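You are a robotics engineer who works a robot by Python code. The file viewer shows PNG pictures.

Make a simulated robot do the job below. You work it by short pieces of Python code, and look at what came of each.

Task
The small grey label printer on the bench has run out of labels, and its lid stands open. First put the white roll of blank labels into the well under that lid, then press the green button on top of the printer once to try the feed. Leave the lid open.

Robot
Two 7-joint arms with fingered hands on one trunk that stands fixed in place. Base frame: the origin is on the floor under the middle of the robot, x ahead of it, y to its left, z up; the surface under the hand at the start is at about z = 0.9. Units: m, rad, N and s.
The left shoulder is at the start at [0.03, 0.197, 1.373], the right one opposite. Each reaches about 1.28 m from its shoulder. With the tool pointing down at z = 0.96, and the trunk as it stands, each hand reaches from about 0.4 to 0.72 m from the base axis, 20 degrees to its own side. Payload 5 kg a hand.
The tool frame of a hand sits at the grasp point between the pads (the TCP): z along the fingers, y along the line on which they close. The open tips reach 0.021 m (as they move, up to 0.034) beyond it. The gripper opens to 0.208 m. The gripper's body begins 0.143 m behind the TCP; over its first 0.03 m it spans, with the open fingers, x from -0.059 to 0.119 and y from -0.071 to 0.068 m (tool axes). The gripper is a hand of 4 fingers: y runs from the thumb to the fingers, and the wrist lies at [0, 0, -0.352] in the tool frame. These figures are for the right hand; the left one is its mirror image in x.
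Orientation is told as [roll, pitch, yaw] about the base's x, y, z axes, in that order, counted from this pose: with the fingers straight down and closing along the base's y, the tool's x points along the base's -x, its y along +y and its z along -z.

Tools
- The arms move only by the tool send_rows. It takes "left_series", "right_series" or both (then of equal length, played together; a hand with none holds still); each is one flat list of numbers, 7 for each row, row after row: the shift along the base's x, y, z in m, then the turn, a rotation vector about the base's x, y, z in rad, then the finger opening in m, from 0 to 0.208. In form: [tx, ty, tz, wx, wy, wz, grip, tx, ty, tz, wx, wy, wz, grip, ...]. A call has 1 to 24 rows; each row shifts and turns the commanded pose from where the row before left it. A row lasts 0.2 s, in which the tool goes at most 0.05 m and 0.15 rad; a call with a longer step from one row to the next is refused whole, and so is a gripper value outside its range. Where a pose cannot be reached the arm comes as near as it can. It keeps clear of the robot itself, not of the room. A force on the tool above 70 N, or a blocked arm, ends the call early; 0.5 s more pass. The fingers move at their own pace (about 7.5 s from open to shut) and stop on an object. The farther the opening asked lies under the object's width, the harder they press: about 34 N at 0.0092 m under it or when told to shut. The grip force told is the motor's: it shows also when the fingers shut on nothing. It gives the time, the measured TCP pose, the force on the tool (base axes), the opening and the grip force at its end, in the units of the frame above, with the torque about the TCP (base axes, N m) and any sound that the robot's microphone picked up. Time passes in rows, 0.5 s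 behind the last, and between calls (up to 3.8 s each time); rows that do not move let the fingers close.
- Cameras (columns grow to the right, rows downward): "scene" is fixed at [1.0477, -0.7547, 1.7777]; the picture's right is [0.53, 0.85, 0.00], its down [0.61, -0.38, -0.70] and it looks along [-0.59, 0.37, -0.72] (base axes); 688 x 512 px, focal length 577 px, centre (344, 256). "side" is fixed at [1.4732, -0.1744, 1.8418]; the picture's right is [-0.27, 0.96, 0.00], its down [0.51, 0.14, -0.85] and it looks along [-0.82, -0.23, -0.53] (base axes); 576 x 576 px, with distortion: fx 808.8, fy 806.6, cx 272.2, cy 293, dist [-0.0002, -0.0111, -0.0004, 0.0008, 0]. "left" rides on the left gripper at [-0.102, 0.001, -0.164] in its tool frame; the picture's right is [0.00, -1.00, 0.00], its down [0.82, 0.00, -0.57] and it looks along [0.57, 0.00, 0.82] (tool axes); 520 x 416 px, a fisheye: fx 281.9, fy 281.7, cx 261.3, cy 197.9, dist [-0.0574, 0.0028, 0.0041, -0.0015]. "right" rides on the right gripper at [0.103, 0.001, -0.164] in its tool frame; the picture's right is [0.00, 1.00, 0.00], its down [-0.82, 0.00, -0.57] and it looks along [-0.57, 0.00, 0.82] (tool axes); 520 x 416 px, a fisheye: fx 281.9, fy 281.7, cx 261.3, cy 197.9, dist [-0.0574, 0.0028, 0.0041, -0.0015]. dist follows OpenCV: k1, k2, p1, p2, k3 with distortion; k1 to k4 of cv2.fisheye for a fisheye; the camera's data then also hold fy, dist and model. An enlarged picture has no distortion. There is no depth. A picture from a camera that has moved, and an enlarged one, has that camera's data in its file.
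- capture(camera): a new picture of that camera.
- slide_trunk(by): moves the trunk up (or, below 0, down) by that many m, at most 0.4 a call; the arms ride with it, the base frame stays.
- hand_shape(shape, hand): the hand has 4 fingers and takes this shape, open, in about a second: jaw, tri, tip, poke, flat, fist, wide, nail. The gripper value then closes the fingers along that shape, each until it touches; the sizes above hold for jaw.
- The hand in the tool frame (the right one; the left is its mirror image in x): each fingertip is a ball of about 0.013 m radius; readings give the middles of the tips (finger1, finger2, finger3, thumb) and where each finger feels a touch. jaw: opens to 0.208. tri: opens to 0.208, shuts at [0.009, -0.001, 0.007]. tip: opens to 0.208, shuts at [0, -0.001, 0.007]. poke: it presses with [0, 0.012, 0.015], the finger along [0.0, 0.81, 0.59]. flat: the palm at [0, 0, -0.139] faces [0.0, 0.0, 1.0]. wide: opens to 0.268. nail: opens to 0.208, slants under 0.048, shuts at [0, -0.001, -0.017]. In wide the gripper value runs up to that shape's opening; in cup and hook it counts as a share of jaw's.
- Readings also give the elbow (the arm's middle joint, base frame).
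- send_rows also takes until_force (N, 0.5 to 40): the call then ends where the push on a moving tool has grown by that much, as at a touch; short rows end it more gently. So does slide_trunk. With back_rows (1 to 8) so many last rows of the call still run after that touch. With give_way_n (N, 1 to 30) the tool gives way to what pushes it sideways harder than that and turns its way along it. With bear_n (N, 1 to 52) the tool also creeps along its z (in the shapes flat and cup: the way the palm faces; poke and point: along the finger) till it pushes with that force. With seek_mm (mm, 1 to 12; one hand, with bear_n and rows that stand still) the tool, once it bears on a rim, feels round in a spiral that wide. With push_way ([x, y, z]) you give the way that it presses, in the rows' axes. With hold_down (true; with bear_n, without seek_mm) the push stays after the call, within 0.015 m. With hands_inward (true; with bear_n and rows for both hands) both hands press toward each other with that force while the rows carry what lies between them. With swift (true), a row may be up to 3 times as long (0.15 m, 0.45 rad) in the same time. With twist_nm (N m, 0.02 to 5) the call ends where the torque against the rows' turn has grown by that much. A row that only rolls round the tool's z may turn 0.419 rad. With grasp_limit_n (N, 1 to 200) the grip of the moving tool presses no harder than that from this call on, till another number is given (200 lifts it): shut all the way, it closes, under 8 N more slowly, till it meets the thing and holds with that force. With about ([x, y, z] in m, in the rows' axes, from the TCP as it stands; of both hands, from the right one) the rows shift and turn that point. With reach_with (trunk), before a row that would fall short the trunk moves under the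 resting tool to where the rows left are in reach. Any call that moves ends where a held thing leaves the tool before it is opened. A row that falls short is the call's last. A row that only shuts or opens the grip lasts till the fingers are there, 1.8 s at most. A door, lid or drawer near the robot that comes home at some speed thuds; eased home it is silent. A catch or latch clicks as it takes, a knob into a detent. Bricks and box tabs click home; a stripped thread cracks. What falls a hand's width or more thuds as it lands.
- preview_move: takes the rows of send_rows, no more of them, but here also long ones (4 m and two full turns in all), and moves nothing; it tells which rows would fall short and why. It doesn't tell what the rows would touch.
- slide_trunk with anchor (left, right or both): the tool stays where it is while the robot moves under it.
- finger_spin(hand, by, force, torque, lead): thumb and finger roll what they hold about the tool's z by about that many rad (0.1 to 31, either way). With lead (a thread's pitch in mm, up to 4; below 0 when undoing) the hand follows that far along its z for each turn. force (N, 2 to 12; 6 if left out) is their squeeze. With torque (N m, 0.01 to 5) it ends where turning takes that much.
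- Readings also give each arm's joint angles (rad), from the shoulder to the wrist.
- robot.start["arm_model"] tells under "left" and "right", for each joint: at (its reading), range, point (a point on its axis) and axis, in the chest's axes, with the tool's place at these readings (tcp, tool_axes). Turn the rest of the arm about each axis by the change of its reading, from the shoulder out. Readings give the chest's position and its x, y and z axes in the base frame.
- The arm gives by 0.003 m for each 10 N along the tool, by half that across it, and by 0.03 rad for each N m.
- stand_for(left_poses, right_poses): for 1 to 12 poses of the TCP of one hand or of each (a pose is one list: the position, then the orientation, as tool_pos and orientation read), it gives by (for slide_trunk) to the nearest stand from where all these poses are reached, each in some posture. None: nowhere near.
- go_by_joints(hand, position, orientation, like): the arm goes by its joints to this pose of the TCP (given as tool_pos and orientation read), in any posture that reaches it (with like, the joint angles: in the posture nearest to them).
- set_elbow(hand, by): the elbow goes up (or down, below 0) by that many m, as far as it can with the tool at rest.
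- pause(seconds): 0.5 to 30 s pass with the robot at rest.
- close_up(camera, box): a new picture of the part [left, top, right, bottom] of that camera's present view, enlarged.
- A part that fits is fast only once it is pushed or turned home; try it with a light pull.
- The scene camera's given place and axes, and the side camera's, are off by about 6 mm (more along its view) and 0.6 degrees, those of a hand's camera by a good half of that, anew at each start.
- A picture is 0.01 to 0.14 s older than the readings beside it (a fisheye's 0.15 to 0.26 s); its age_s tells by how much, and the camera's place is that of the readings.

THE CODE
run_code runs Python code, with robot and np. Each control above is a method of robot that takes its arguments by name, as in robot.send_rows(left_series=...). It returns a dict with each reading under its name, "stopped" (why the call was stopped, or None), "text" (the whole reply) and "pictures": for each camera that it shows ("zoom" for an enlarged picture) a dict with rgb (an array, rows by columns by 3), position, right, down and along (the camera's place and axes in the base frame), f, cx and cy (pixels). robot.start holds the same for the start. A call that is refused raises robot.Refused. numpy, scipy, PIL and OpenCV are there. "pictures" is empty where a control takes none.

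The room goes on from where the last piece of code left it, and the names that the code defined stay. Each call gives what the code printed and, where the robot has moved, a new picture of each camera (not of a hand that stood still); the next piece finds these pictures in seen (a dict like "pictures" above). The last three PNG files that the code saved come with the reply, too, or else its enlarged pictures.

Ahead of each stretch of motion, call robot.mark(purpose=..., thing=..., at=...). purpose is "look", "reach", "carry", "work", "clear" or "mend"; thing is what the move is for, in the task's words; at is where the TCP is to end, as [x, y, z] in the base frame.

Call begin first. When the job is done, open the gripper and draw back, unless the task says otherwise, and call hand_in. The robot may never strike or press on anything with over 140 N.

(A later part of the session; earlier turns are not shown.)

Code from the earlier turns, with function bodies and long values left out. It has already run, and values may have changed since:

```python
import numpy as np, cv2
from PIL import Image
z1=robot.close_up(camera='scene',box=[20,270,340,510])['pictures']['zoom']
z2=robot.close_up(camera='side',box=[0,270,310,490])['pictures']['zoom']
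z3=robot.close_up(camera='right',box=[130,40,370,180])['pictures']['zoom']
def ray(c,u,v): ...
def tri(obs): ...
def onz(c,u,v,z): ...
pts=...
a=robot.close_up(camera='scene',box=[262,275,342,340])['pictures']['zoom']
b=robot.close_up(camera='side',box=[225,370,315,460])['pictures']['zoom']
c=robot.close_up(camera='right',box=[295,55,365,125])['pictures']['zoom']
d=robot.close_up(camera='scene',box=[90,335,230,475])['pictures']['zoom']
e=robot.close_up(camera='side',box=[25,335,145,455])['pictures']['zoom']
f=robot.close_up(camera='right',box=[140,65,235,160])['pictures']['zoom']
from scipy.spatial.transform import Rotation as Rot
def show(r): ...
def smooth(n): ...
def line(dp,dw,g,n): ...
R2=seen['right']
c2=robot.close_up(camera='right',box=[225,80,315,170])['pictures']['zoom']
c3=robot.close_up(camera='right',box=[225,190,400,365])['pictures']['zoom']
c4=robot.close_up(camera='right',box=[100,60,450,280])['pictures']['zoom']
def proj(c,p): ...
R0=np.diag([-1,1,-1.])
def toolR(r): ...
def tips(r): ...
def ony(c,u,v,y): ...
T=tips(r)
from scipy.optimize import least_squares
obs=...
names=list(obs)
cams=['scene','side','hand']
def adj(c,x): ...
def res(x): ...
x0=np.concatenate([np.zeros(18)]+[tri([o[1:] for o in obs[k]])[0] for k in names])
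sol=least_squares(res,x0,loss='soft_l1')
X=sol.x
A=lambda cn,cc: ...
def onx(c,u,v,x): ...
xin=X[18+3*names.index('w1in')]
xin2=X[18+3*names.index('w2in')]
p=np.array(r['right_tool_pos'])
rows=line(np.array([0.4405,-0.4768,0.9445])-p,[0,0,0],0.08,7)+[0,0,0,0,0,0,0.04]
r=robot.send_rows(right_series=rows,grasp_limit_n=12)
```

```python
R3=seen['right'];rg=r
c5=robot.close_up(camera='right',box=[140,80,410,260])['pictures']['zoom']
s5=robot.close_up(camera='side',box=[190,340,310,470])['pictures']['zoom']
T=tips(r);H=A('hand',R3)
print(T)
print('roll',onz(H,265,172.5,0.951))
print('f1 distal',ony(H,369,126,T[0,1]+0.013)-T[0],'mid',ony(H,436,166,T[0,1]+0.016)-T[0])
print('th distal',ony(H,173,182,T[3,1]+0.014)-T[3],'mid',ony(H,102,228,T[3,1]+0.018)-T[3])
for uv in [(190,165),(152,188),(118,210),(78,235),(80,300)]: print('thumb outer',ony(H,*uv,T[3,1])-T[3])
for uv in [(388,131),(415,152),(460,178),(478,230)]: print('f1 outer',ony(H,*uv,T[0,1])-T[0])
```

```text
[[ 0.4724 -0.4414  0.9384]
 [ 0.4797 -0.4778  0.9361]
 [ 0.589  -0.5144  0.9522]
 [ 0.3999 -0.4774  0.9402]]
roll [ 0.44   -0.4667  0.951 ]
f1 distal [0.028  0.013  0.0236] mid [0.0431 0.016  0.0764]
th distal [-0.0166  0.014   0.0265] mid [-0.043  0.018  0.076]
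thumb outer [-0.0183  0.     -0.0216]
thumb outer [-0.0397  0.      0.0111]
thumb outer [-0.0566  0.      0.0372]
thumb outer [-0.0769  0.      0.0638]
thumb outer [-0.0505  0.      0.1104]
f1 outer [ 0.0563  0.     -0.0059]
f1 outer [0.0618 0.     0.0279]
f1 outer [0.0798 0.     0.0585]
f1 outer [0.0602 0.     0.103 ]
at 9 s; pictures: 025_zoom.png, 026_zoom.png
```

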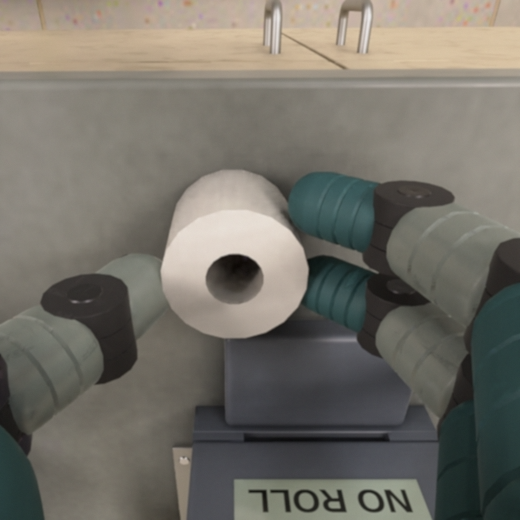

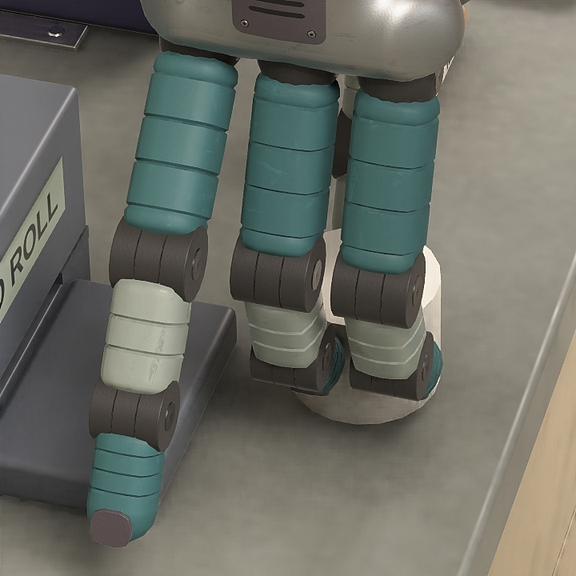

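```python
rng=np.random.default_rng(0)
def sph(n=150):
    i=np.arange(n)+.5;ph=np.arccos(1-2*i/n);th=np.pi*(1+5**.5)*i
    return np.c_[np.cos(th)*np.sin(ph),np.sin(th)*np.sin(ph),np.cos(ph)]
SP=sph()
def caps(p,q,rad): return np.vstack([p+(q-p)*t+rad*SP for t in np.linspace(0,1,12)])
def cyl(p,rad,hw):
    an=np.linspace(0,2*np.pi,36);return np.vstack([p+np.c_[np.full(36,x),rad*np.cos(an),rad*np.sin(an)] for x in np.linspace(-hw,hw,7)])
def handpts(op):
    out=[]
    for tip,dj,mj,s in [((0.0364,0.0328,0.0065),(0.028,0.0236),(0.043,0.076),1),((0,0.0401,0.0088),(0.026,0.025),(0.039,0.078),1),((0.0004,-0.0398,0.0051),(-0.0166,0.0265),(-0.043,0.076),-1)]:
        t=np.array(tip);D=t+[0,dj[0]+s*op*.72,-dj[1]];M=t+[0,mj[0]+s*op*.3,-mj[1]];t=t+[0,s*op,0]
        out+=[caps(t,D,0.013),caps(D,M,0.0145),cyl(D,0.0135,0.014),cyl(M,0.0165,0.0165)]
    return np.vstack(out)
boxes={'w-x':([0.416,-0.829,0.9],[0.4236,-0.70,0.96]),'w+x':([0.5565,-0.829,0.9],[0.564,-0.70,0.96]),'back':([0.416,-0.829,0.9],[0.564,-0.822,0.953]),'front':([0.416,-0.708,0.9],[0.564,-0.70,0.953]),'head':([0.416,-0.699,0.9],[0.564,-0.591,1.0]),'lid':([0.416,-0.89,0.965],[0.564,-0.836,1.02]),'lid2':([0.416,-0.89,1.02],[0.564,-0.843,1.1])}
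def sd(Pn,lo,hi):
    lo=np.array(lo);hi=np.array(hi);q=np.abs(Pn-(lo+hi)/2)-(hi-lo)/2
    return (np.linalg.norm(np.maximum(q,0),axis=1)+np.minimum(q.max(1),0)).min()
from scipy.optimize import minimize
HP=handpts(0.005)
for th in (0,15,25,30,35,40,45,50,-25,-35,-45):
    W=HP@(Rot.from_euler('z',np.radians(-90+th)).as_matrix()@R0).T
    fn=lambda x:-min(sd(W+[x[0],x[1],0.953],*bx) for bx in boxes.values())
    s=minimize(fn,[0.49,-0.775],method='Nelder-Mead',options=dict(xatol=2e-4,fatol=1e-5,initial_simplex=[[0.49,-0.775],[0.495,-0.775],[0.49,-0.78]]))
    print(th,s.x,round(-s.fun,4),{k:round(sd(W+[*s.x,0.953],*bx),4) for k,bx in boxes.items()})
```

```text
0 [ 0.4844 -0.7803] -0.0033 {'w-x': np.float64(-0.0033), 'w+x': np.float64(-0.003), 'back': np.float64(0.0278), 'front': np.float64(0.0222), 'head': np.float64(0.029), 'lid': np.float64(0.0392), 'lid2': np.float64(0.0462)}
15 [ 0.4841 -0.778 ] -0.0027 {'w-x': np.float64(-0.0025), 'w+x': np.float64(-0.0027), 'back': np.float64(0.0166), 'front': np.float64(0.0055), 'head': np.float64(0.0094), 'lid': np.float64(0.0224), 'lid2': np.float64(0.0291)}
25 [ 0.4829 -0.7809] -0.0014 {'w-x': np.float64(-0.0012), 'w+x': np.float64(-0.0014), 'back': np.float64(0.0078), 'front': np.float64(0.0036), 'head': np.float64(0.0033), 'lid': np.float64(0.0056), 'lid2': np.float64(0.0119)}
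30 [ 0.4819 -0.7813] -0.0003 {'w-x': np.float64(-0.0002), 'w+x': np.float64(-0.0), 'back': np.float64(0.0036), 'front': np.float64(0.0036), 'head': np.float64(-0.0003), 'lid': np.float64(-0.0003), 'lid2': np.float64(0.0044)}
35 [ 0.4361 -0.8205] 0.0097 {'w-x': np.float64(0.0097), 'w+x': np.float64(0.0449), 'back': np.float64(0.0109), 'front': np.float64(0.0295), 'head': np.float64(0.0292), 'lid': np.float64(0.0097), 'lid2': np.float64(0.0262)}
40 [ 0.4343 -0.7933] 0.0034 {'w-x': np.float64(0.0034), 'w+x': np.float64(0.0501), 'back': np.float64(0.0034), 'front': np.float64(0.005), 'head': np.float64(0.0056), 'lid': np.float64(0.0089), 'lid2': np.float64(0.0232)}
45 [ 0.4353 -0.7897] -0.0002 {'w-x': np.float64(-0.0002), 'w+x': np.float64(0.053), 'back': np.float64(-0.0002), 'front': np.float64(0.0037), 'head': np.float64(0.0), 'lid': np.float64(0.0054), 'lid2': np.float64(0.0172)}
50 [ 0.4919 -0.7763] -0.0158 {'w-x': np.float64(0.0133), 'w+x': np.float64(0.0026), 'back': np.float64(-0.003), 'front': np.float64(-0.0034), 'head': np.float64(-0.0148), 'lid': np.float64(-0.0128), 'lid2': np.float64(-0.0158)}
-25 [ 0.48   -0.7825] -0.0029 {'w-x': np.float64(-0.0028), 'w+x': np.float64(-0.0029), 'back': np.float64(0.0027), 'front': np.float64(0.0342), 'head': np.float64(0.033), 'lid': np.float64(-0.002), 'lid2': np.float64(0.0045)}
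-35 [ 0.5031 -0.7592] -0.0037 {'w-x': np.float64(0.0151), 'w+x': np.float64(-0.0037), 'back': np.float64(0.0086), 'front': np.float64(0.0089), 'head': np.float64(0.0036), 'lid': np.float64(0.0115), 'lid2': np.float64(0.0172)}
-45 [ 0.4933 -0.761 ] -0.0037 {'w-x': np.float64(0.0119), 'w+x': np.float64(-0.0037), 'back': np.float64(0.0029), 'front': np.float64(0.0047), 'head': np.float64(-0.0035), 'lid': np.float64(-0.0037), 'lid2': np.float64(0.0017)}
at 9 s; pictures: none, as the robot has not moved
```

```python
an=np.linspace(0,2*np.pi,48)
RP=np.vstack([np.c_[0.011+0.03*np.cos(an),0.03*np.sin(an),np.full(48,z)] for z in np.linspace(-0.0055,0.0445,6)])
for op in (0.0,0.004):
  HP=np.vstack([handpts(op)[::2],RP])
  for th in (15,22,28):
    for tx,ty in ((0,0),(5,0),(-5,0),(0,6),(0,-6),(4,5),(-4,5),(4,-5),(-4,-5)):
        Rm=Rot.from_euler('z',np.radians(-90+th)).as_matrix()@R0@Rot.from_euler('xy',[tx,ty],degrees=True).as_matrix()
        W=HP@Rm.T;zz=0.908-(RP@Rm.T)[:,2].min()
        fn=lambda x:-min(sd(W+[x[0],x[1],zz],*bx) for bx in boxes.values())
        s=minimize(fn,[0.483,-0.78],method='Nelder-Mead',options=dict(xatol=3e-4,fatol=5e-5,initial_simplex=[[0.483,-0.78],[0.486,-0.78],[0.483,-0.777]]))
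        print(op,th,tx,ty,s.x,round(zz,4),round(-s.fun,4),[round(float(sd(W+[*s.x,zz],*bx))*1000,1) for k,bx in boxes.items()])
```

```text
0.0 15 0 0 [ 0.4834 -0.7798] 0.9525 -0.0005 [-0.5, -0.5, 15.7, 7.4, 11.0, 20.8, 27.6]
0.0 15 5 0 [ 0.4792 -0.7766] 0.9549 -0.0005 [-0.2, -0.5, 22.3, 2.8, 4.4, 24.9, 31.8]
0.0 15 -5 0 [ 0.4909 -0.7796] 0.9549 0.0013 [1.3, 1.3, 14.2, 13.1, 13.1, 19.1, 25.8]
0.0 15 0 6 [ 0.4829 -0.7804] 0.9542 -0.0001 [-0.1, -0.1, 14.7, 13.1, 15.2, 14.8, 18.2]
0.0 15 0 -6 [ 0.4843 -0.7804] 0.9565 0.0013 [1.3, 1.3, 17.9, 6.9, 6.3, 25.8, 33.4]
0.0 15 4 5 [ 0.4792 -0.7766] 0.9546 -0.0007 [-0.7, -0.7, 20.5, 6.6, 10.5, 19.7, 23.6]
0.0 15 -4 5 [ 0.489 -0.783] 0.9546 0.0009 [1.4, 0.9, 10.7, 17.9, 18.2, 12.0, 16.2]
0.0 15 4 -5 [ 0.48  -0.777] 0.9565 -0.0003 [-0.0, -0.3, 21.2, 2.9, 0.8, 29.6, 36.5]
0.0 15 -4 -5 [ 0.491  -0.7858] 0.9565 0.0016 [1.6, 1.6, 11.9, 14.3, 15.5, 17.4, 27.0]
0.0 22 0 0 [ 0.483 -0.78 ] 0.9525 -0.0002 [0.2, -0.2, 10.5, 3.7, 6.3, 11.0, 17.4]
0.0 22 5 0 [ 0.4774 -0.7757] 0.9549 -0.0001 [-0.1, 0.2, 18.5, 0.2, 0.6, 16.9, 23.3]
0.0 22 -5 0 [ 0.4912 -0.784 ] 0.9549 0.0024 [2.4, 2.4, 5.8, 12.6, 11.1, 4.3, 10.5]
0.0 22 0 6 [ 0.483 -0.78 ] 0.9542 0.0 [1.6, 0.0, 10.3, 10.5, 8.2, 5.7, 8.5]
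0.0 22 0 -6 [ 0.4838 -0.7822] 0.9565 0.0023 [2.4, 2.3, 11.8, 4.0, 3.9, 14.4, 22.0]
0.0 22 4 5 [ 0.48  -0.777] 0.9546 -0.0007 [1.5, -0.7, 15.9, 5.3, 4.2, 9.5, 13.2]
0.0 22 -4 5 [ 0.4875 -0.7832] 0.9546 0.0013 [1.3, 1.3, 5.7, 14.8, 11.9, 2.4, 5.6]
0.0 22 4 -5 [ 0.4815 -0.7777] 0.9565 -0.0007 [2.9, -0.3, 16.7, -0.4, -0.7, 18.7, 25.4]
0.0 22 -4 -5 [ 0.4915 -0.7845] 0.9565 0.0028 [2.8, 2.8, 8.7, 9.3, 9.0, 7.7, 17.2]
0.0 28 0 0 [ 0.483 -0.78 ] 0.9525 -0.0002 [0.8, -0.2, 8.0, 3.2, 1.6, 2.1, 8.1]
0.0 28 5 0 [ 0.4815 -0.7807] 0.9549 -0.0005 [4.7, -0.5, 9.6, 0.2, 0.2, 2.8, 8.1]
0.0 28 -5 0 [ 0.483 -0.78 ] 0.9549 -0.0005 [-0.5, 6.6, 5.3, 8.3, 2.5, 1.9, 8.3]
0.0 28 0 6 [ 0.48   -0.7777] 0.9542 0.001 [1.0, 2.3, 8.8, 6.3, 1.1, 1.1, 3.4]
0.0 28 0 -6 [ 0.483 -0.786] 0.9565 0.0031 [3.2, 3.9, 3.9, 3.9, 3.1, 3.1, 11.3]
0.0 28 4 5 [ 0.4822 -0.7785] 0.9546 -0.0007 [5.1, -0.7, 11.1, 5.0, 0.7, -0.0, 2.1]
0.0 28 -4 5 [ 0.4843 -0.777 ] 0.9546 0.001 [1.1, 3.2, 6.5, 6.8, 1.0, 1.0, 3.6]
0.0 28 4 -5 [ 0.483 -0.783] 0.9565 -0.0007 [5.7, -0.3, 7.6, -0.4, -0.7, 4.9, 11.0]
0.0 28 -4 -5 [ 0.4886 -0.7839] 0.9565 0.0014 [1.5, 5.7, 4.9, 7.4, 4.3, 1.4, 9.5]
0.004 15 0 0 [ 0.4829 -0.7798] 0.9525 -0.0028 [-2.8, -2.8, 15.0, 6.9, 10.8, 21.0, 27.7]
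0.004 15 5 0 [ 0.4817 -0.7783] 0.9549 -0.0031 [-0.8, -3.1, 19.7, 3.5, 5.6, 22.7, 29.5]
0.004 15 -5 0 [ 0.489 -0.783] 0.9549 -0.0008 [-0.8, 0.3, 10.5, 14.8, 15.8, 16.3, 23.0]
0.004 15 0 6 [ 0.4865 -0.7803] 0.9542 -0.0021 [0.4, -2.1, 14.2, 12.5, 14.3, 13.9, 17.2]
0.004 15 0 -6 [ 0.485  -0.7813] 0.9565 0.0 [0.0, 0.0, 16.3, 7.1, 6.8, 24.7, 32.3]
0.004 15 4 5 [ 0.4829 -0.7793] 0.9546 -0.0032 [-0.4, -3.2, 18.0, 7.7, 12.5, 16.2, 20.2]
0.004 15 -4 5 [ 0.4889 -0.783 ] 0.9546 -0.0001 [-0.1, -0.0, 10.0, 17.1, 17.5, 12.1, 16.1]
0.004 15 4 -5 [ 0.481 -0.779] 0.9565 -0.0013 [-1.2, -1.3, 19.1, 3.7, 2.2, 27.4, 34.3]
0.004 15 -4 -5 [ 0.4892 -0.7816] 0.9565 0.0004 [0.4, 0.4, 14.3, 10.6, 11.9, 21.8, 31.4]
0.004 22 0 0 [ 0.4829 -0.7808] 0.9525 -0.0015 [-1.5, -1.5, 9.4, 3.6, 6.1, 10.1, 16.5]
0.004 22 5 0 [ 0.486 -0.78 ] 0.9549 -0.0034 [4.3, -3.4, 13.0, 0.7, 1.2, 9.8, 16.1]
0.004 22 -5 0 [ 0.4916 -0.7845] 0.9549 0.0002 [0.2, 0.2, 4.9, 12.6, 10.5, 4.3, 9.8]
0.004 22 0 6 [ 0.4823 -0.7797] 0.9542 -0.001 [-1.0, -1.0, 9.8, 9.2, 6.9, 5.7, 8.7]
0.004 22 0 -6 [ 0.4851 -0.7817] 0.9565 0.0009 [0.9, 0.9, 10.8, 3.1, 3.0, 14.4, 21.9]
0.004 22 4 5 [ 0.4858 -0.7787] 0.9546 -0.003 [3.6, -3.0, 13.6, 5.1, 4.8, 6.1, 9.7]
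0.004 22 -4 5 [ 0.4883 -0.7829] 0.9546 0.0008 [0.8, 0.8, 5.1, 13.4, 10.6, 2.3, 5.6]
0.004 22 4 -5 [ 0.48   -0.7785] 0.9565 -0.0008 [-0.6, -0.6, 14.6, -0.6, -0.8, 18.8, 25.1]
0.004 22 -4 -5 [ 0.489 -0.783] 0.9565 0.0007 [0.7, 2.4, 8.7, 8.1, 6.9, 10.2, 19.3]
0.004 28 0 0 [ 0.4833 -0.7809] 0.9525 -0.0002 [-0.1, -0.2, 6.0, 3.2, 1.2, 2.5, 7.4]
0.004 28 5 0 [ 0.4804 -0.7822] 0.9549 -0.0008 [1.0, -0.8, 6.5, -0.1, 0.9, 1.2, 7.7]
0.004 28 -5 0 [ 0.486 -0.78 ] 0.9549 -0.0008 [-0.8, 4.4, 4.8, 7.1, 1.1, 1.3, 6.7]
0.004 28 0 6 [ 0.482  -0.7781] 0.9542 0.0 [0.2, 0.0, 8.3, 5.0, 0.1, 0.1, 2.2]
0.004 28 0 -6 [ 0.4846 -0.7859] 0.9565 0.0021 [2.4, 2.1, 2.1, 3.2, 2.2, 2.6, 10.7]
0.004 28 4 5 [ 0.48 -0.78] 0.9546 -0.0009 [0.7, -0.9, 8.0, 4.8, 0.9, -0.2, 2.2]
0.004 28 -4 5 [ 0.4835 -0.7779] 0.9546 -0.0003 [-0.3, 2.9, 4.9, 6.2, 0.6, 0.1, 2.7]
0.004 28 4 -5 [ 0.479  -0.7893] 0.9565 0.0002 [0.2, 0.8, 0.2, 2.8, 0.6, 0.9, 7.8]
0.004 28 -4 -5 [ 0.489 -0.783] 0.9565 0.0007 [0.7, 4.6, 4.0, 7.4, 2.4, 2.1, 10.0]
at 9 s; pictures: none, as the robot has not moved
```

```python
from scipy.interpolate import BSpline
def curve(ctrl,dw,g,n,k=2,turn=(0.2,0.85)):
    ctrl=np.array(ctrl,float);m=len(ctrl)
    kn=np.r_[np.zeros(k),np.linspace(0,1,m-k+1),np.ones(k)]
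    C=BSpline(kn,ctrl,k)(np.linspace(0,1,600));L=np.r_[0,np.cumsum(np.linalg.norm(np.diff(C,axis=0),axis=1))]
    s=np.r_[0,np.cumsum(smooth(n))]
    Q=np.c_[[np.interp(s*L[-1],L,C[:,i]) for i in range(3)]].T
    u=np.clip((np.linspace(0,1,n+1)-turn[0])/(turn[1]-turn[0]),0,1);u=u*u*(3-2*u)
    gs=g if hasattr(g,'__len__') else [g]*n
    rows=[]
    for i in range(n): rows+=list(Q[i+1]-Q[i])+list(np.array(dw)*(u[i+1]-u[i]))+[gs[i]]
    return [float(x) for x in rows],Q
def turnto(r,rpy): return (Rot.from_euler('xyz',rpy)*Rot.from_euler('xyz',r['right_orientation']).inv()).as_rotvec()
p=np.array(r['right_tool_pos'])
rows,Q=curve([p,[p[0],p[1],1.09],[0.483,-0.7795,1.10],[0.483,-0.7795,1.015]],turnto(r,[0,0,np.radians(-67)]),0.04,20)
print(Q)
robot.mark(purpose='carry',thing='white roll of blank labels',at=[0.483,-0.780,0.953])
r=robot.send_rows(right_series=rows);print(r['text'])
```

```text
[[ 0.4397 -0.4778  0.9451]
 [ 0.4397 -0.4778  0.9483]
 [ 0.4397 -0.4781  0.9574]
 [ 0.4399 -0.4792  0.9716]
 [ 0.4403 -0.4822  0.9903]
 [ 0.4412 -0.4885  1.0123]
 [ 0.4429 -0.5     1.0356]
 [ 0.4455 -0.5182  1.0576]
 [ 0.4491 -0.5431  1.0752]
 [ 0.4533 -0.5726  1.0869]
 [ 0.4579 -0.6044  1.0932]
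 [ 0.4625 -0.6367  1.0952]
 [ 0.4671 -0.6684  1.0946]
 [ 0.4714 -0.6986  1.0912]
 [ 0.4754 -0.7262  1.0842]
 [ 0.4787 -0.7495  1.0729]
 [ 0.4811 -0.7662  1.0576]
 [ 0.4824 -0.7752  1.0411]
 [ 0.4829 -0.7787  1.0272]
 [ 0.483  -0.7794  1.0182]
 [ 0.483  -0.7795  1.015 ]]
t: 13.7
left_tool_pos: [0.74, -0.1421, 1.2743]
left_orientation: [0.002, 0.002, -0.001]
left_ft_force: [0.6, -0.5, 0.3]
left_wrist_torque: [0.02, 0.0, -0.01]
left_grip_width: 0.2079
left_grasp_force: 0.1
left_shape: jaw
left_fingertips: [[-0.0366, 0.1174, 0.0082], [0.0001, 0.1166, 0.0073], [0.0368, 0.1173, 0.0081], [0.0001, -0.1196, 0.0056]]
left_joint angles: [-0.656, 0.883, -0.262, 1.14, -0.113, 1.299, 2.08]
left_elbow: [0.3482, 0.072, 1.7083]
right_tool_pos: [0.4818, -0.7808, 1.0145]
right_orientation: [0.002, -0.003, -1.174]
right_ft_force: [0.8, 0.8, -1.3]
right_wrist_torque: [0.0, 0.03, -0.03]
right_grip_width: 0.0482
right_grasp_force: 12.6
right_shape: tri
right_fingertips: [[0.0366, 0.0312, 0.0067], [-0.0005, 0.0382, 0.0101], [-0.0377, 0.1234, 0.0061], [-0.0004, -0.0389, 0.0045]]
right_touch: [[0.0289, 0.0232, 0.0077], [0.0027, 0.0309, 0.009], -, [0.0031, -0.0269, 0.0067]]
right_joint angles: [0.775, 0.583, -0.159, 1.506, -0.18, 0.785, -1.183]
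right_elbow: [0.2388, -0.5263, 1.6499]
right joints allow a turn about the tool's z of: [5.061, -2.269]
trunk travel left (down, up): [-0.225, 0.265]
chest position: [0.0058, -0.0045, 1.3706]
chest axes: [[1.0, 0.0, -0.0039], [0.0001, 1.0, 0.0032], [0.0039, -0.0032, 1.0]]
at 14 s; pictures: scene, right, side
```

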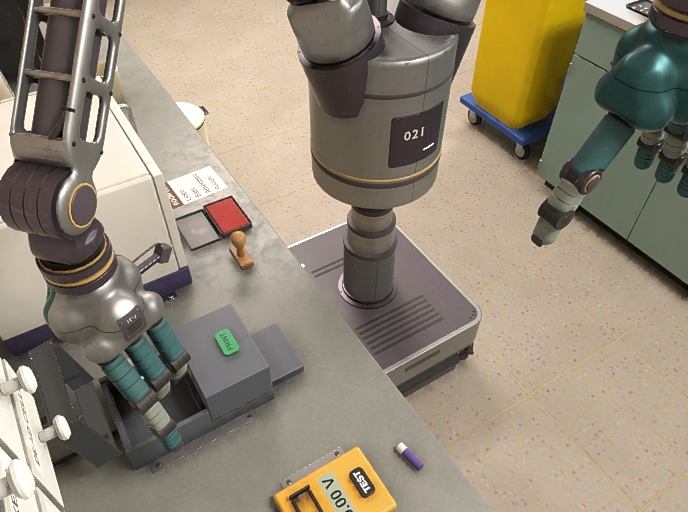

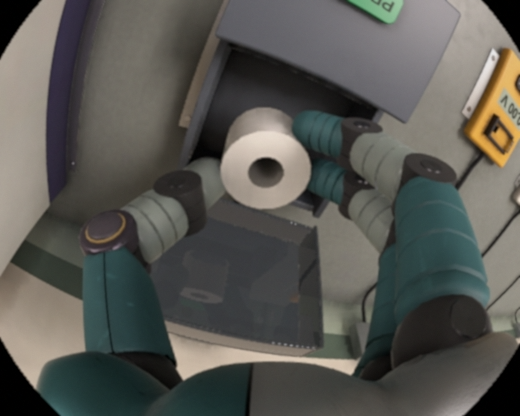

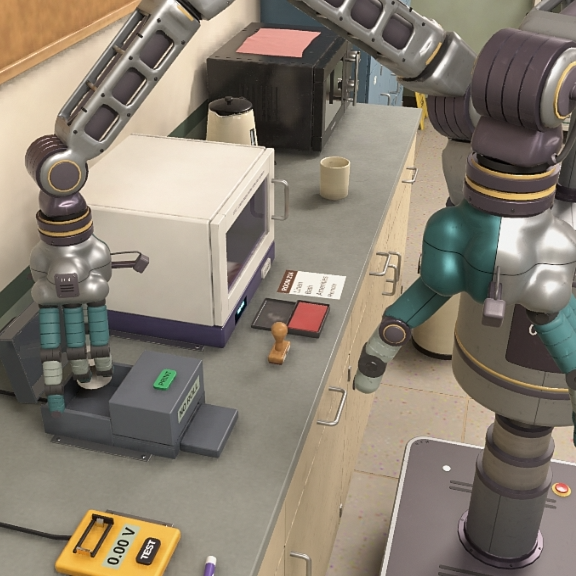

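```python
q=robot.close_up(camera='right',box=[130,0,450,370]);c6=q['pictures']['zoom'];print(q['text'])
s6=robot.close_up(camera='side',box=[0,230,220,450])['pictures']['zoom']
n6=robot.close_up(camera='scene',box=[0,250,280,480])['pictures']['zoom']
def overlay(cam,name,sc=2):
    im=cv2.resize(np.ascontiguousarray(cam['rgb']),None,fx=sc,fy=sc,interpolation=cv2.INTER_CUBIC)
    for k in ('w-x','w+x','back','front','head'):
        lo,hi=boxes[k];cs=[(lo[0],lo[1],hi[2]),(hi[0],lo[1],hi[2]),(hi[0],hi[1],hi[2]),(lo[0],hi[1],hi[2])]
        cv2.polylines(im,[np.int32([proj(cam,x)*sc for x in cs])],True,(255,255,0),1)
    for t in tips(r): cv2.circle(im,tuple(int(x) for x in proj(cam,t)*sc),3,(255,0,0),-1)
    Image.fromarray(im).save(name)
overlay(A('hand',c6),'o1.png');overlay(A('side',s6),'o2.png');overlay(A('scene',n6),'o3.png')
H=A('hand',seen['right'])
print(tips(r))
print('lid top +x',tri([(A('scene',z1),137,311),(A('side',z2),24,214),(H,323,347)]))
print('lid top -x',tri([(A('scene',z1),72,148),(A('side',z2),106,128)]))
```

```text
0.86 times; it has an f, cx and cy of its own
[[ 0.4965 -0.735   1.0078]
 [ 0.5173 -0.7665  1.0045]
 [ 0.6102 -0.7679  1.0088]
 [ 0.4461 -0.7962  1.0099]]
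lid top +x (array([ 0.5628, -0.853 ,  1.0911]), [0.0028, 0.0027, 0.0011])
lid top -x (array([ 0.4162, -0.8566,  1.0898]), [0.0005, 0.0005])
at 14 s; pictures: o1.png, o2.png, o3.png
```

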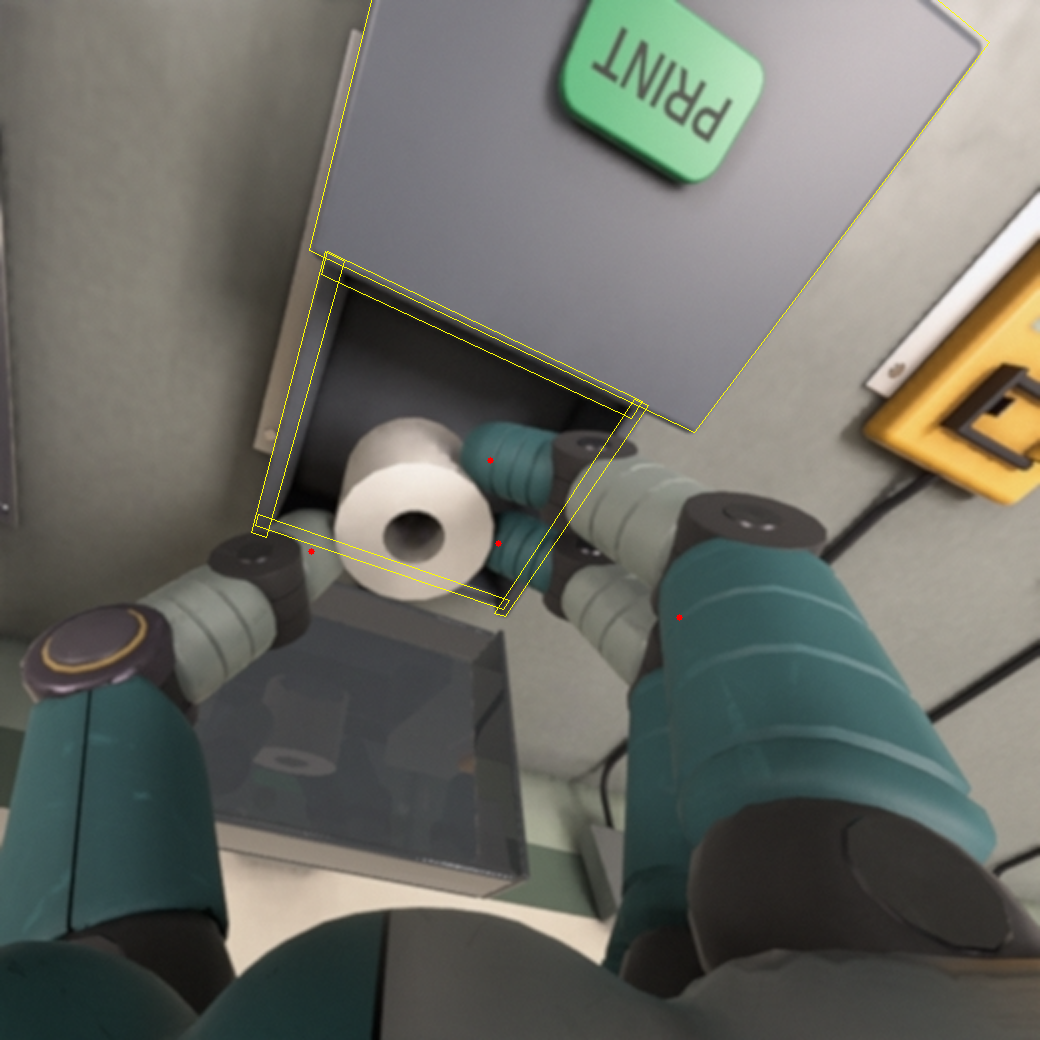

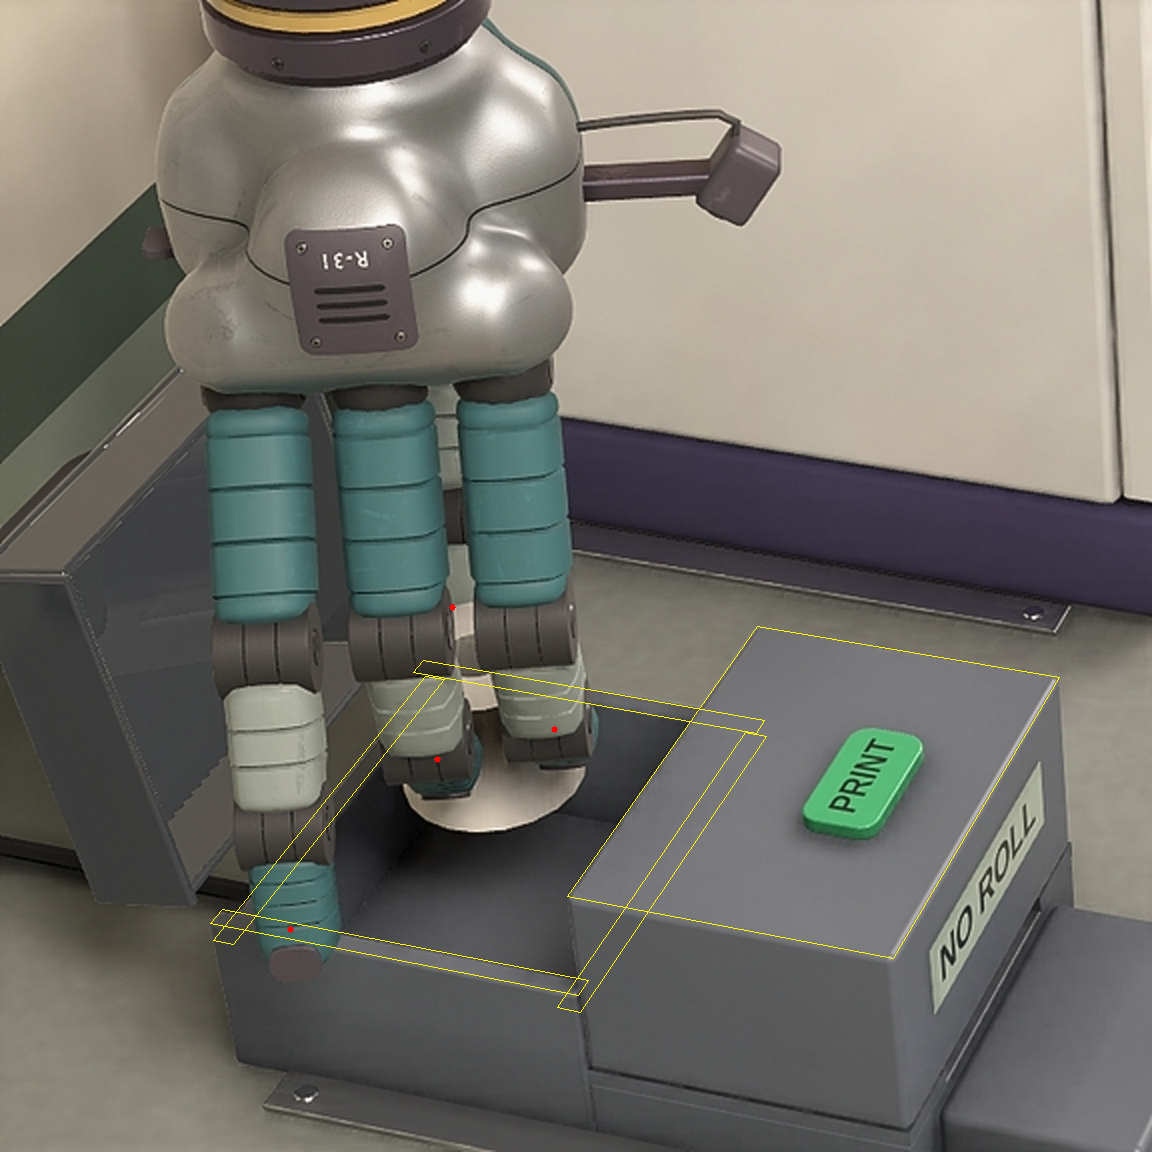

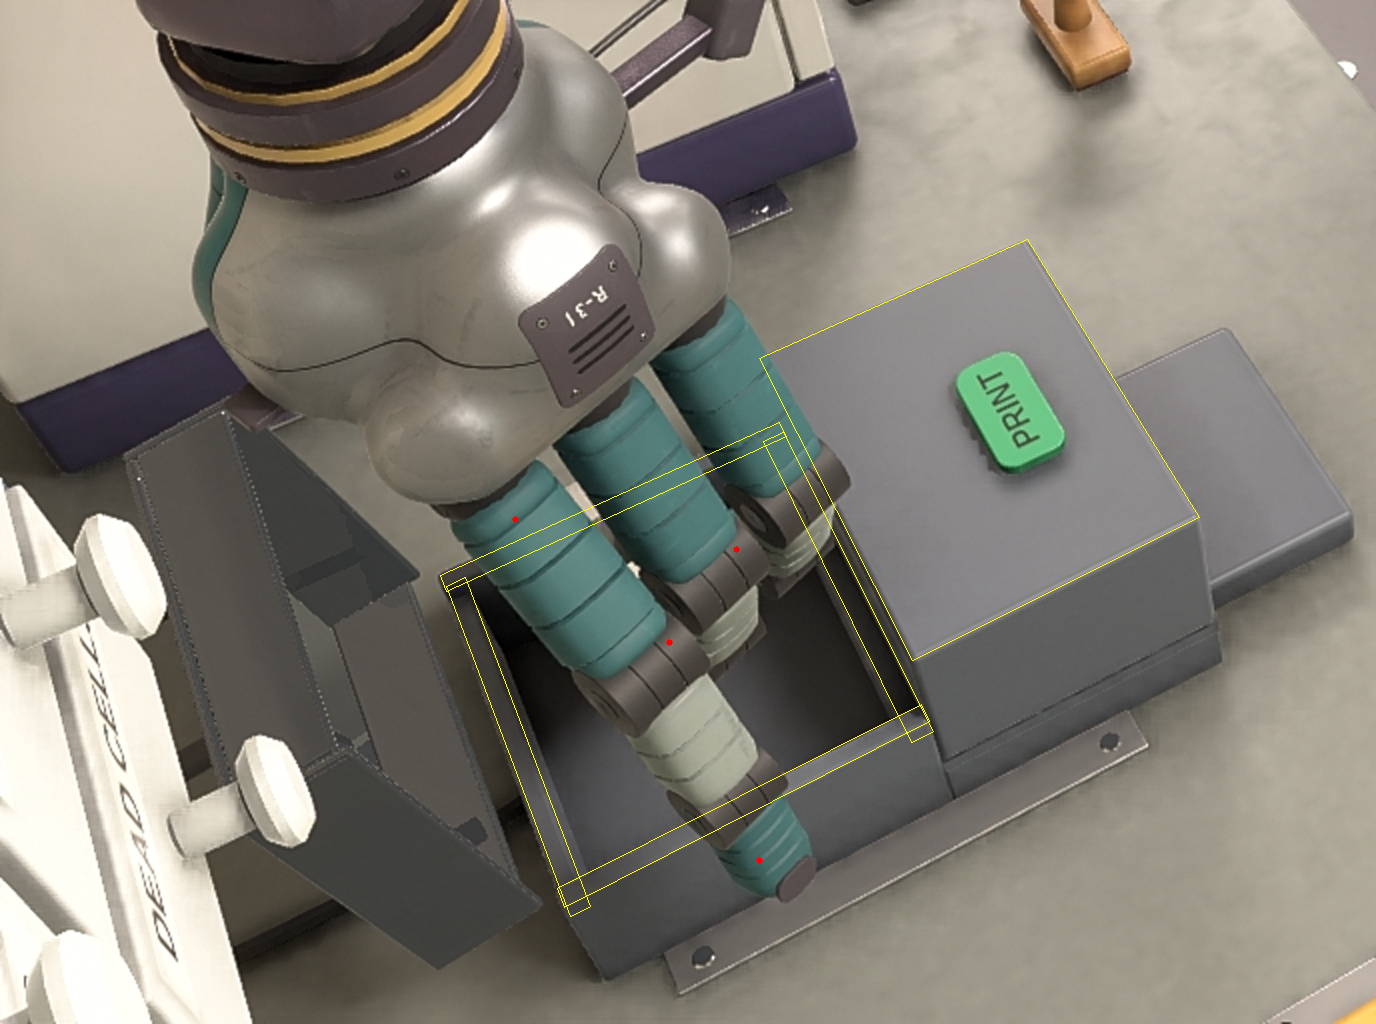

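```python
nub,er=tri([(A('side',s6),75,121),(A('scene',n6),124,203)]);print('nub',nub,er)
assert nub[2]-0.064>1.10 or nub[1]>-0.845
p=np.array(r['right_tool_pos'])
rows=[0.0014,0.0004,-0.02,0,0,0,0.04, 0,0,-0.032,0,0,0,0.04]+[0,0,-0.003,0,0,0,0.04]*2+[0,0,-0.0015,0,0,0,0.04]*5
r=robot.send_rows(right_series=rows,until_force=2.5);print(r['text'])
```

```text
nub [ 0.5099 -0.8409  1.1838] [0.0019, 0.0019]
t: 17.6
left_tool_pos: [0.7399, -0.1422, 1.2742]
left_orientation: [0.002, 0.002, -0.001]
left_ft_force: [-0.1, 0.2, -0.6]
left_wrist_torque: [-0.02, -0.04, -0.03]
left_grip_width: 0.2079
left_grasp_force: 0.1
left_shape: jaw
left_fingertips: [[-0.0366, 0.1174, 0.0082], [0.0001, 0.1166, 0.0073], [0.0368, 0.1173, 0.0081], [0.0001, -0.1196, 0.0056]]
left_joint angles: [-0.656, 0.883, -0.262, 1.14, -0.113, 1.299, 2.08]
left_elbow: [0.3482, 0.072, 1.7083]
right_tool_pos: [0.4843, -0.7786, 0.9542]
right_orientation: [0.002, -0.001, -1.174]
right_ft_force: [0.3, 0.3, -1.1]
right_wrist_torque: [0.0, 0.01, 0.03]
right_grip_width: 0.0487
right_grasp_force: 12.5
right_shape: tri
right_fingertips: [[0.0374, 0.0312, 0.0055], [0.0005, 0.0393, 0.0076], [-0.0377, 0.1234, 0.0061], [-0.0003, -0.0403, 0.0058]]
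right_touch: [[0.0288, 0.0223, 0.0068], [0.0032, 0.0296, 0.0074], -, [0.0035, -0.0265, 0.0059]]
right_joint angles: [0.796, 0.668, -0.155, 1.494, -0.176, 0.707, -1.183]
right_elbow: [0.2555, -0.5408, 1.6178]
right joints allow a turn about the tool's z of: [5.061, -2.269]
trunk travel left (down, up): [-0.225, 0.265]
chest position: [0.0058, -0.0045, 1.3706]
chest axes: [[1.0, 0.0, -0.0039], [0.0, 1.0, 0.0032], [0.0039, -0.0032, 1.0]]
stopped in row 9 (right hand): the force on the tool changed by as much as was asked; the commanded pose now lies on the row's line, as far along as the tool got
at 18 s; pictures: scene, right, side
```

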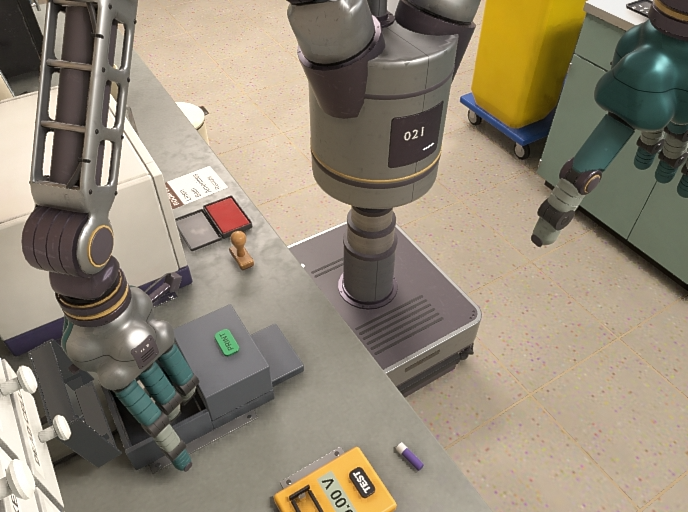

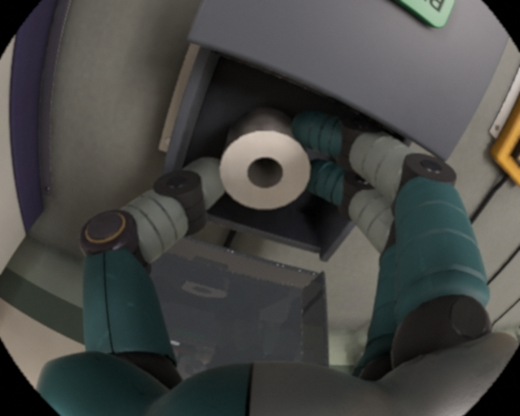

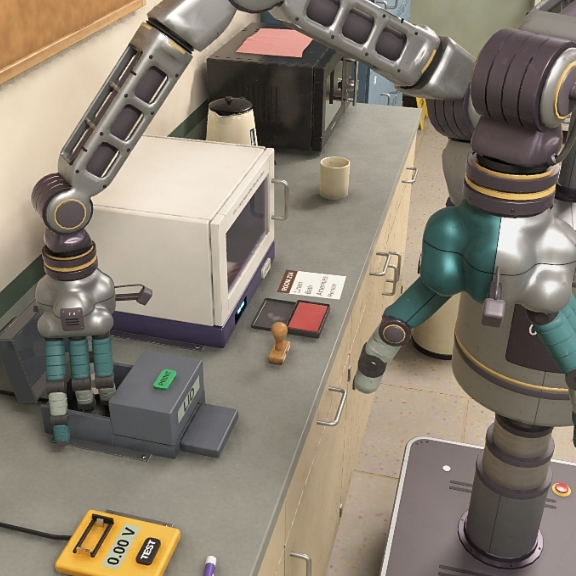

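```python
p=np.array(r['right_tool_pos'])
robot.mark(purpose='clear',thing='white roll of blank labels',at=[0.489,-0.631,1.065])
rows,Q=curve([p,[p[0]-0.001,p[1]-0.001,1.0],[p[0],p[1],1.07],[0.489,-0.631,1.065]],[0,0,0],[0.062]+[0.066]*12,13)
print(Q)
r=robot.send_rows(right_series=[0,0,0,0,0,0,0.062]+rows);print(r['text'])
k1=robot.close_up(camera='side',box=[0,280,250,480])['pictures']['zoom']
k2=robot.close_up(camera='scene',box=[20,270,340,510])['pictures']['zoom']
```

```text
[[ 0.4843 -0.7786  0.9542]
 [ 0.4842 -0.7787  0.9582]
 [ 0.484  -0.7789  0.9695]
 [ 0.4838 -0.7791  0.9867]
 [ 0.4836 -0.7793  1.0084]
 [ 0.4838 -0.7791  1.0335]
 [ 0.4846 -0.7635  1.0534]
 [ 0.4855 -0.737   1.0609]
 [ 0.4864 -0.7102  1.0641]
 [ 0.4873 -0.6852  1.0654]
 [ 0.488  -0.6635  1.0656]
 [ 0.4885 -0.6463  1.0654]
 [ 0.4889 -0.635   1.0651]
 [ 0.489  -0.631   1.065 ]]
t: 21.6
left_tool_pos: [0.74, -0.1422, 1.2742]
left_orientation: [0.002, 0.002, -0.001]
left_ft_force: [0.8, -0.3, -0.2]
left_wrist_torque: [0.01, 0.02, 0.01]
left_grip_width: 0.2079
left_grasp_force: 0.1
left_shape: jaw
left_fingertips: [[-0.0366, 0.1174, 0.0082], [0.0001, 0.1166, 0.0073], [0.0368, 0.1173, 0.0081], [0.0001, -0.1196, 0.0056]]
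left_joint angles: [-0.656, 0.885, -0.262, 1.138, -0.113, 1.3, 2.082]
left_elbow: [0.35, 0.0725, 1.7077]
right_tool_pos: [0.4895, -0.6307, 1.0637]
right_orientation: [0.006, -0.002, -1.169]
right_ft_force: [0.4, 1.0, 0.7]
right_wrist_torque: [-0.04, 0.02, 0.03]
right_grip_width: 0.0658
right_grasp_force: 0.1
right_shape: tri
right_fingertips: [[0.0375, 0.0459, 0.0081], [-0.0002, 0.0453, 0.0093], [-0.037, 0.1645, -0.0194], [-0.0002, -0.049, 0.0059]]
right_joint angles: [0.553, 0.389, -0.192, 1.84, -0.288, 0.696, -0.927]
right_elbow: [0.2135, -0.4587, 1.7329]
right joints allow a turn about the tool's z of: [5.061, -2.443]
trunk travel left (down, up): [-0.225, 0.265]
chest position: [0.0048, -0.0039, 1.3706]
chest axes: [[1.0, 0.0, -0.0039], [0.0, 1.0, 0.0027], [0.0039, -0.0027, 1.0]]
at 22 s; pictures: scene, right, side, 035_zoom.png, 036_zoom.png
```

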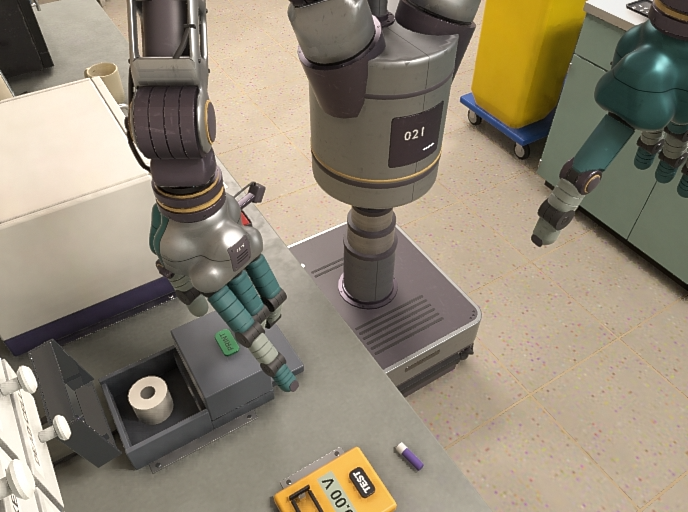

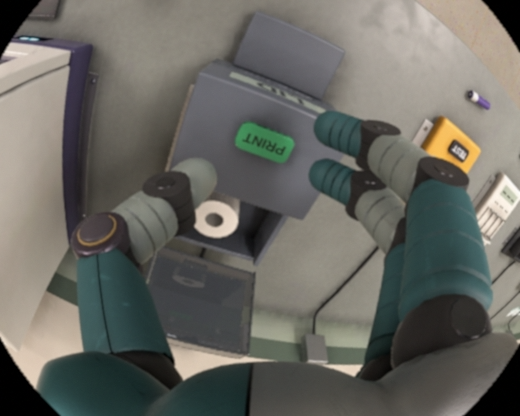

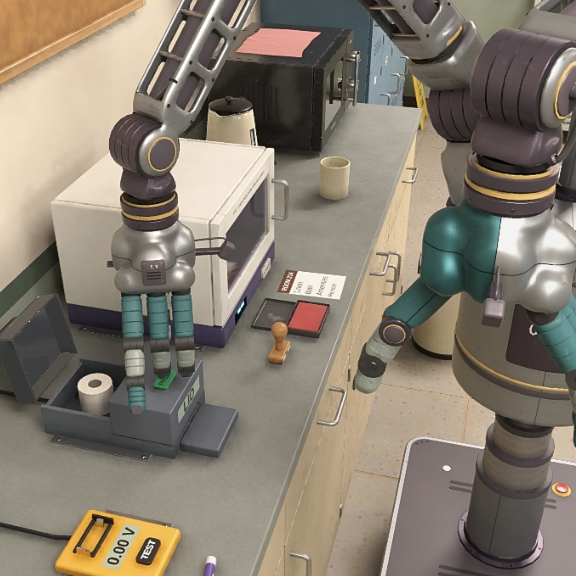

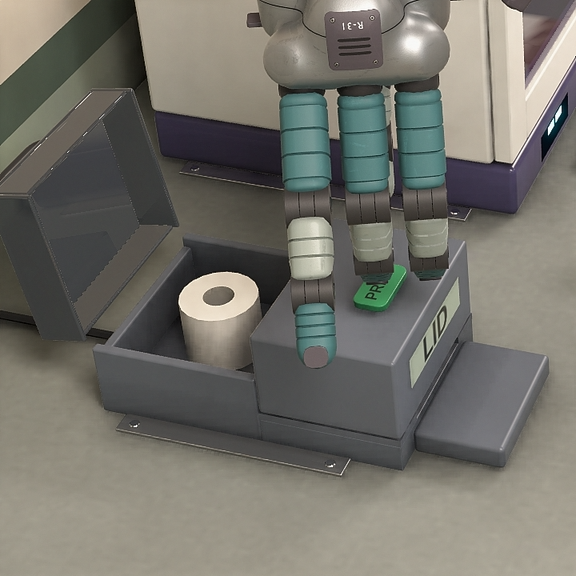

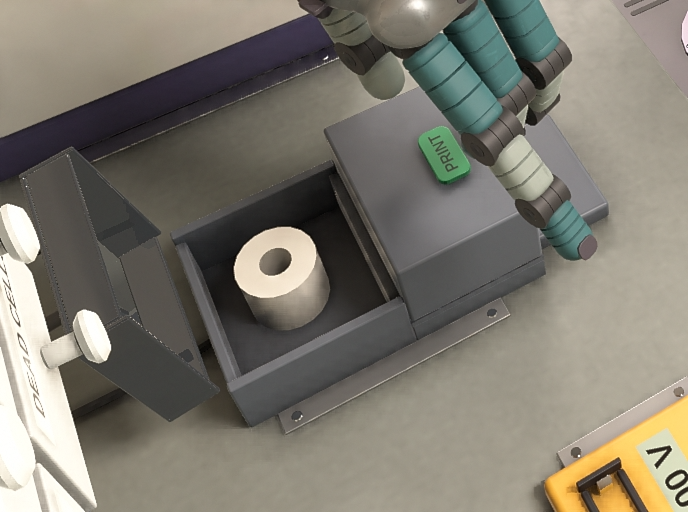

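```python
H=A('hand',seen['right'])
print('button',tri([(H,264.5,142),(A('hand',c3),225,228),(A('hand',z3),267,312),(A('side',z2),306,285),(A('scene',z1),444,153)]))
print('roll',tri([(A('side',k1),218,295),(A('scene',k2),275.5,261),(H,215.5,219)]))
robot.mark(purpose='reach',thing='green button on top of the printer',at=[0.4895,-0.631,1.028])
r=robot.hand_shape(shape='poke',hand='right');print(r['text'])
m1=robot.close_up(camera='side',box=[90,290,240,440])['pictures']['zoom']
m2=robot.close_up(camera='scene',box=[140,240,330,400])['pictures']['zoom']
m3=robot.close_up(camera='right',box=[130,50,410,300])['pictures']['zoom']
print(tips(r))
```

```text
button (array([ 0.4897, -0.6296,  1.0052]), [0.0031, 0.0009, 0.0009, 0.0014, 0.0003])
roll (array([ 0.481 , -0.7681,  0.9579]), [0.0018, 0.0017, 0.0034])
t: 23.2
left_tool_pos: [0.7398, -0.142, 1.2744]
left_orientation: [0.002, 0.002, -0.001]
left_ft_force: [-1.1, -0.1, 0.4]
left_wrist_torque: [0.01, 0.02, -0.01]
left_grip_width: 0.2079
left_grasp_force: 0.0
left_shape: jaw
left_fingertips: [[-0.0366, 0.1174, 0.0082], [0.0001, 0.1166, 0.0073], [0.0368, 0.1173, 0.0081], [0.0001, -0.1196, 0.0056]]
left_joint angles: [-0.656, 0.885, -0.262, 1.138, -0.113, 1.299, 2.082]
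left_elbow: [0.3532, 0.0714, 1.7084]
right_tool_pos: [0.4892, -0.631, 1.0641]
right_orientation: [0.008, -0.001, -1.17]
right_ft_force: [-0.5, 0.1, 0.0]
right_wrist_torque: [0.01, 0.01, 0.0]
right_grip_width: 0.0
right_grasp_force: 0.1
right_shape: poke
right_fingertips: [[0.0371, 0.0156, -0.0469], [-0.0001, 0.0186, -0.0485], [-0.0375, 0.0155, -0.0506], [0.0001, 0.0048, 0.0026]]
right_joint angles: [0.559, 0.389, -0.19, 1.838, -0.283, 0.698, -0.932]
right_elbow: [0.2135, -0.4587, 1.7329]
trunk travel left (down, up): [-0.225, 0.265]
chest position: [0.0046, -0.0038, 1.3706]
chest axes: [[1.0, 0.0, -0.0037], [0.0, 1.0, 0.0026], [0.0037, -0.0026, 1.0]]
[[ 0.4887 -0.5909  1.1111]
 [ 0.506  -0.6239  1.1127]
 [ 0.5177 -0.6596  1.1149]
 [ 0.4936 -0.629   1.0615]]
at 23 s; pictures: scene, right, side, 039_zoom.png, 040_zoom.png, 041_zoom.png
```

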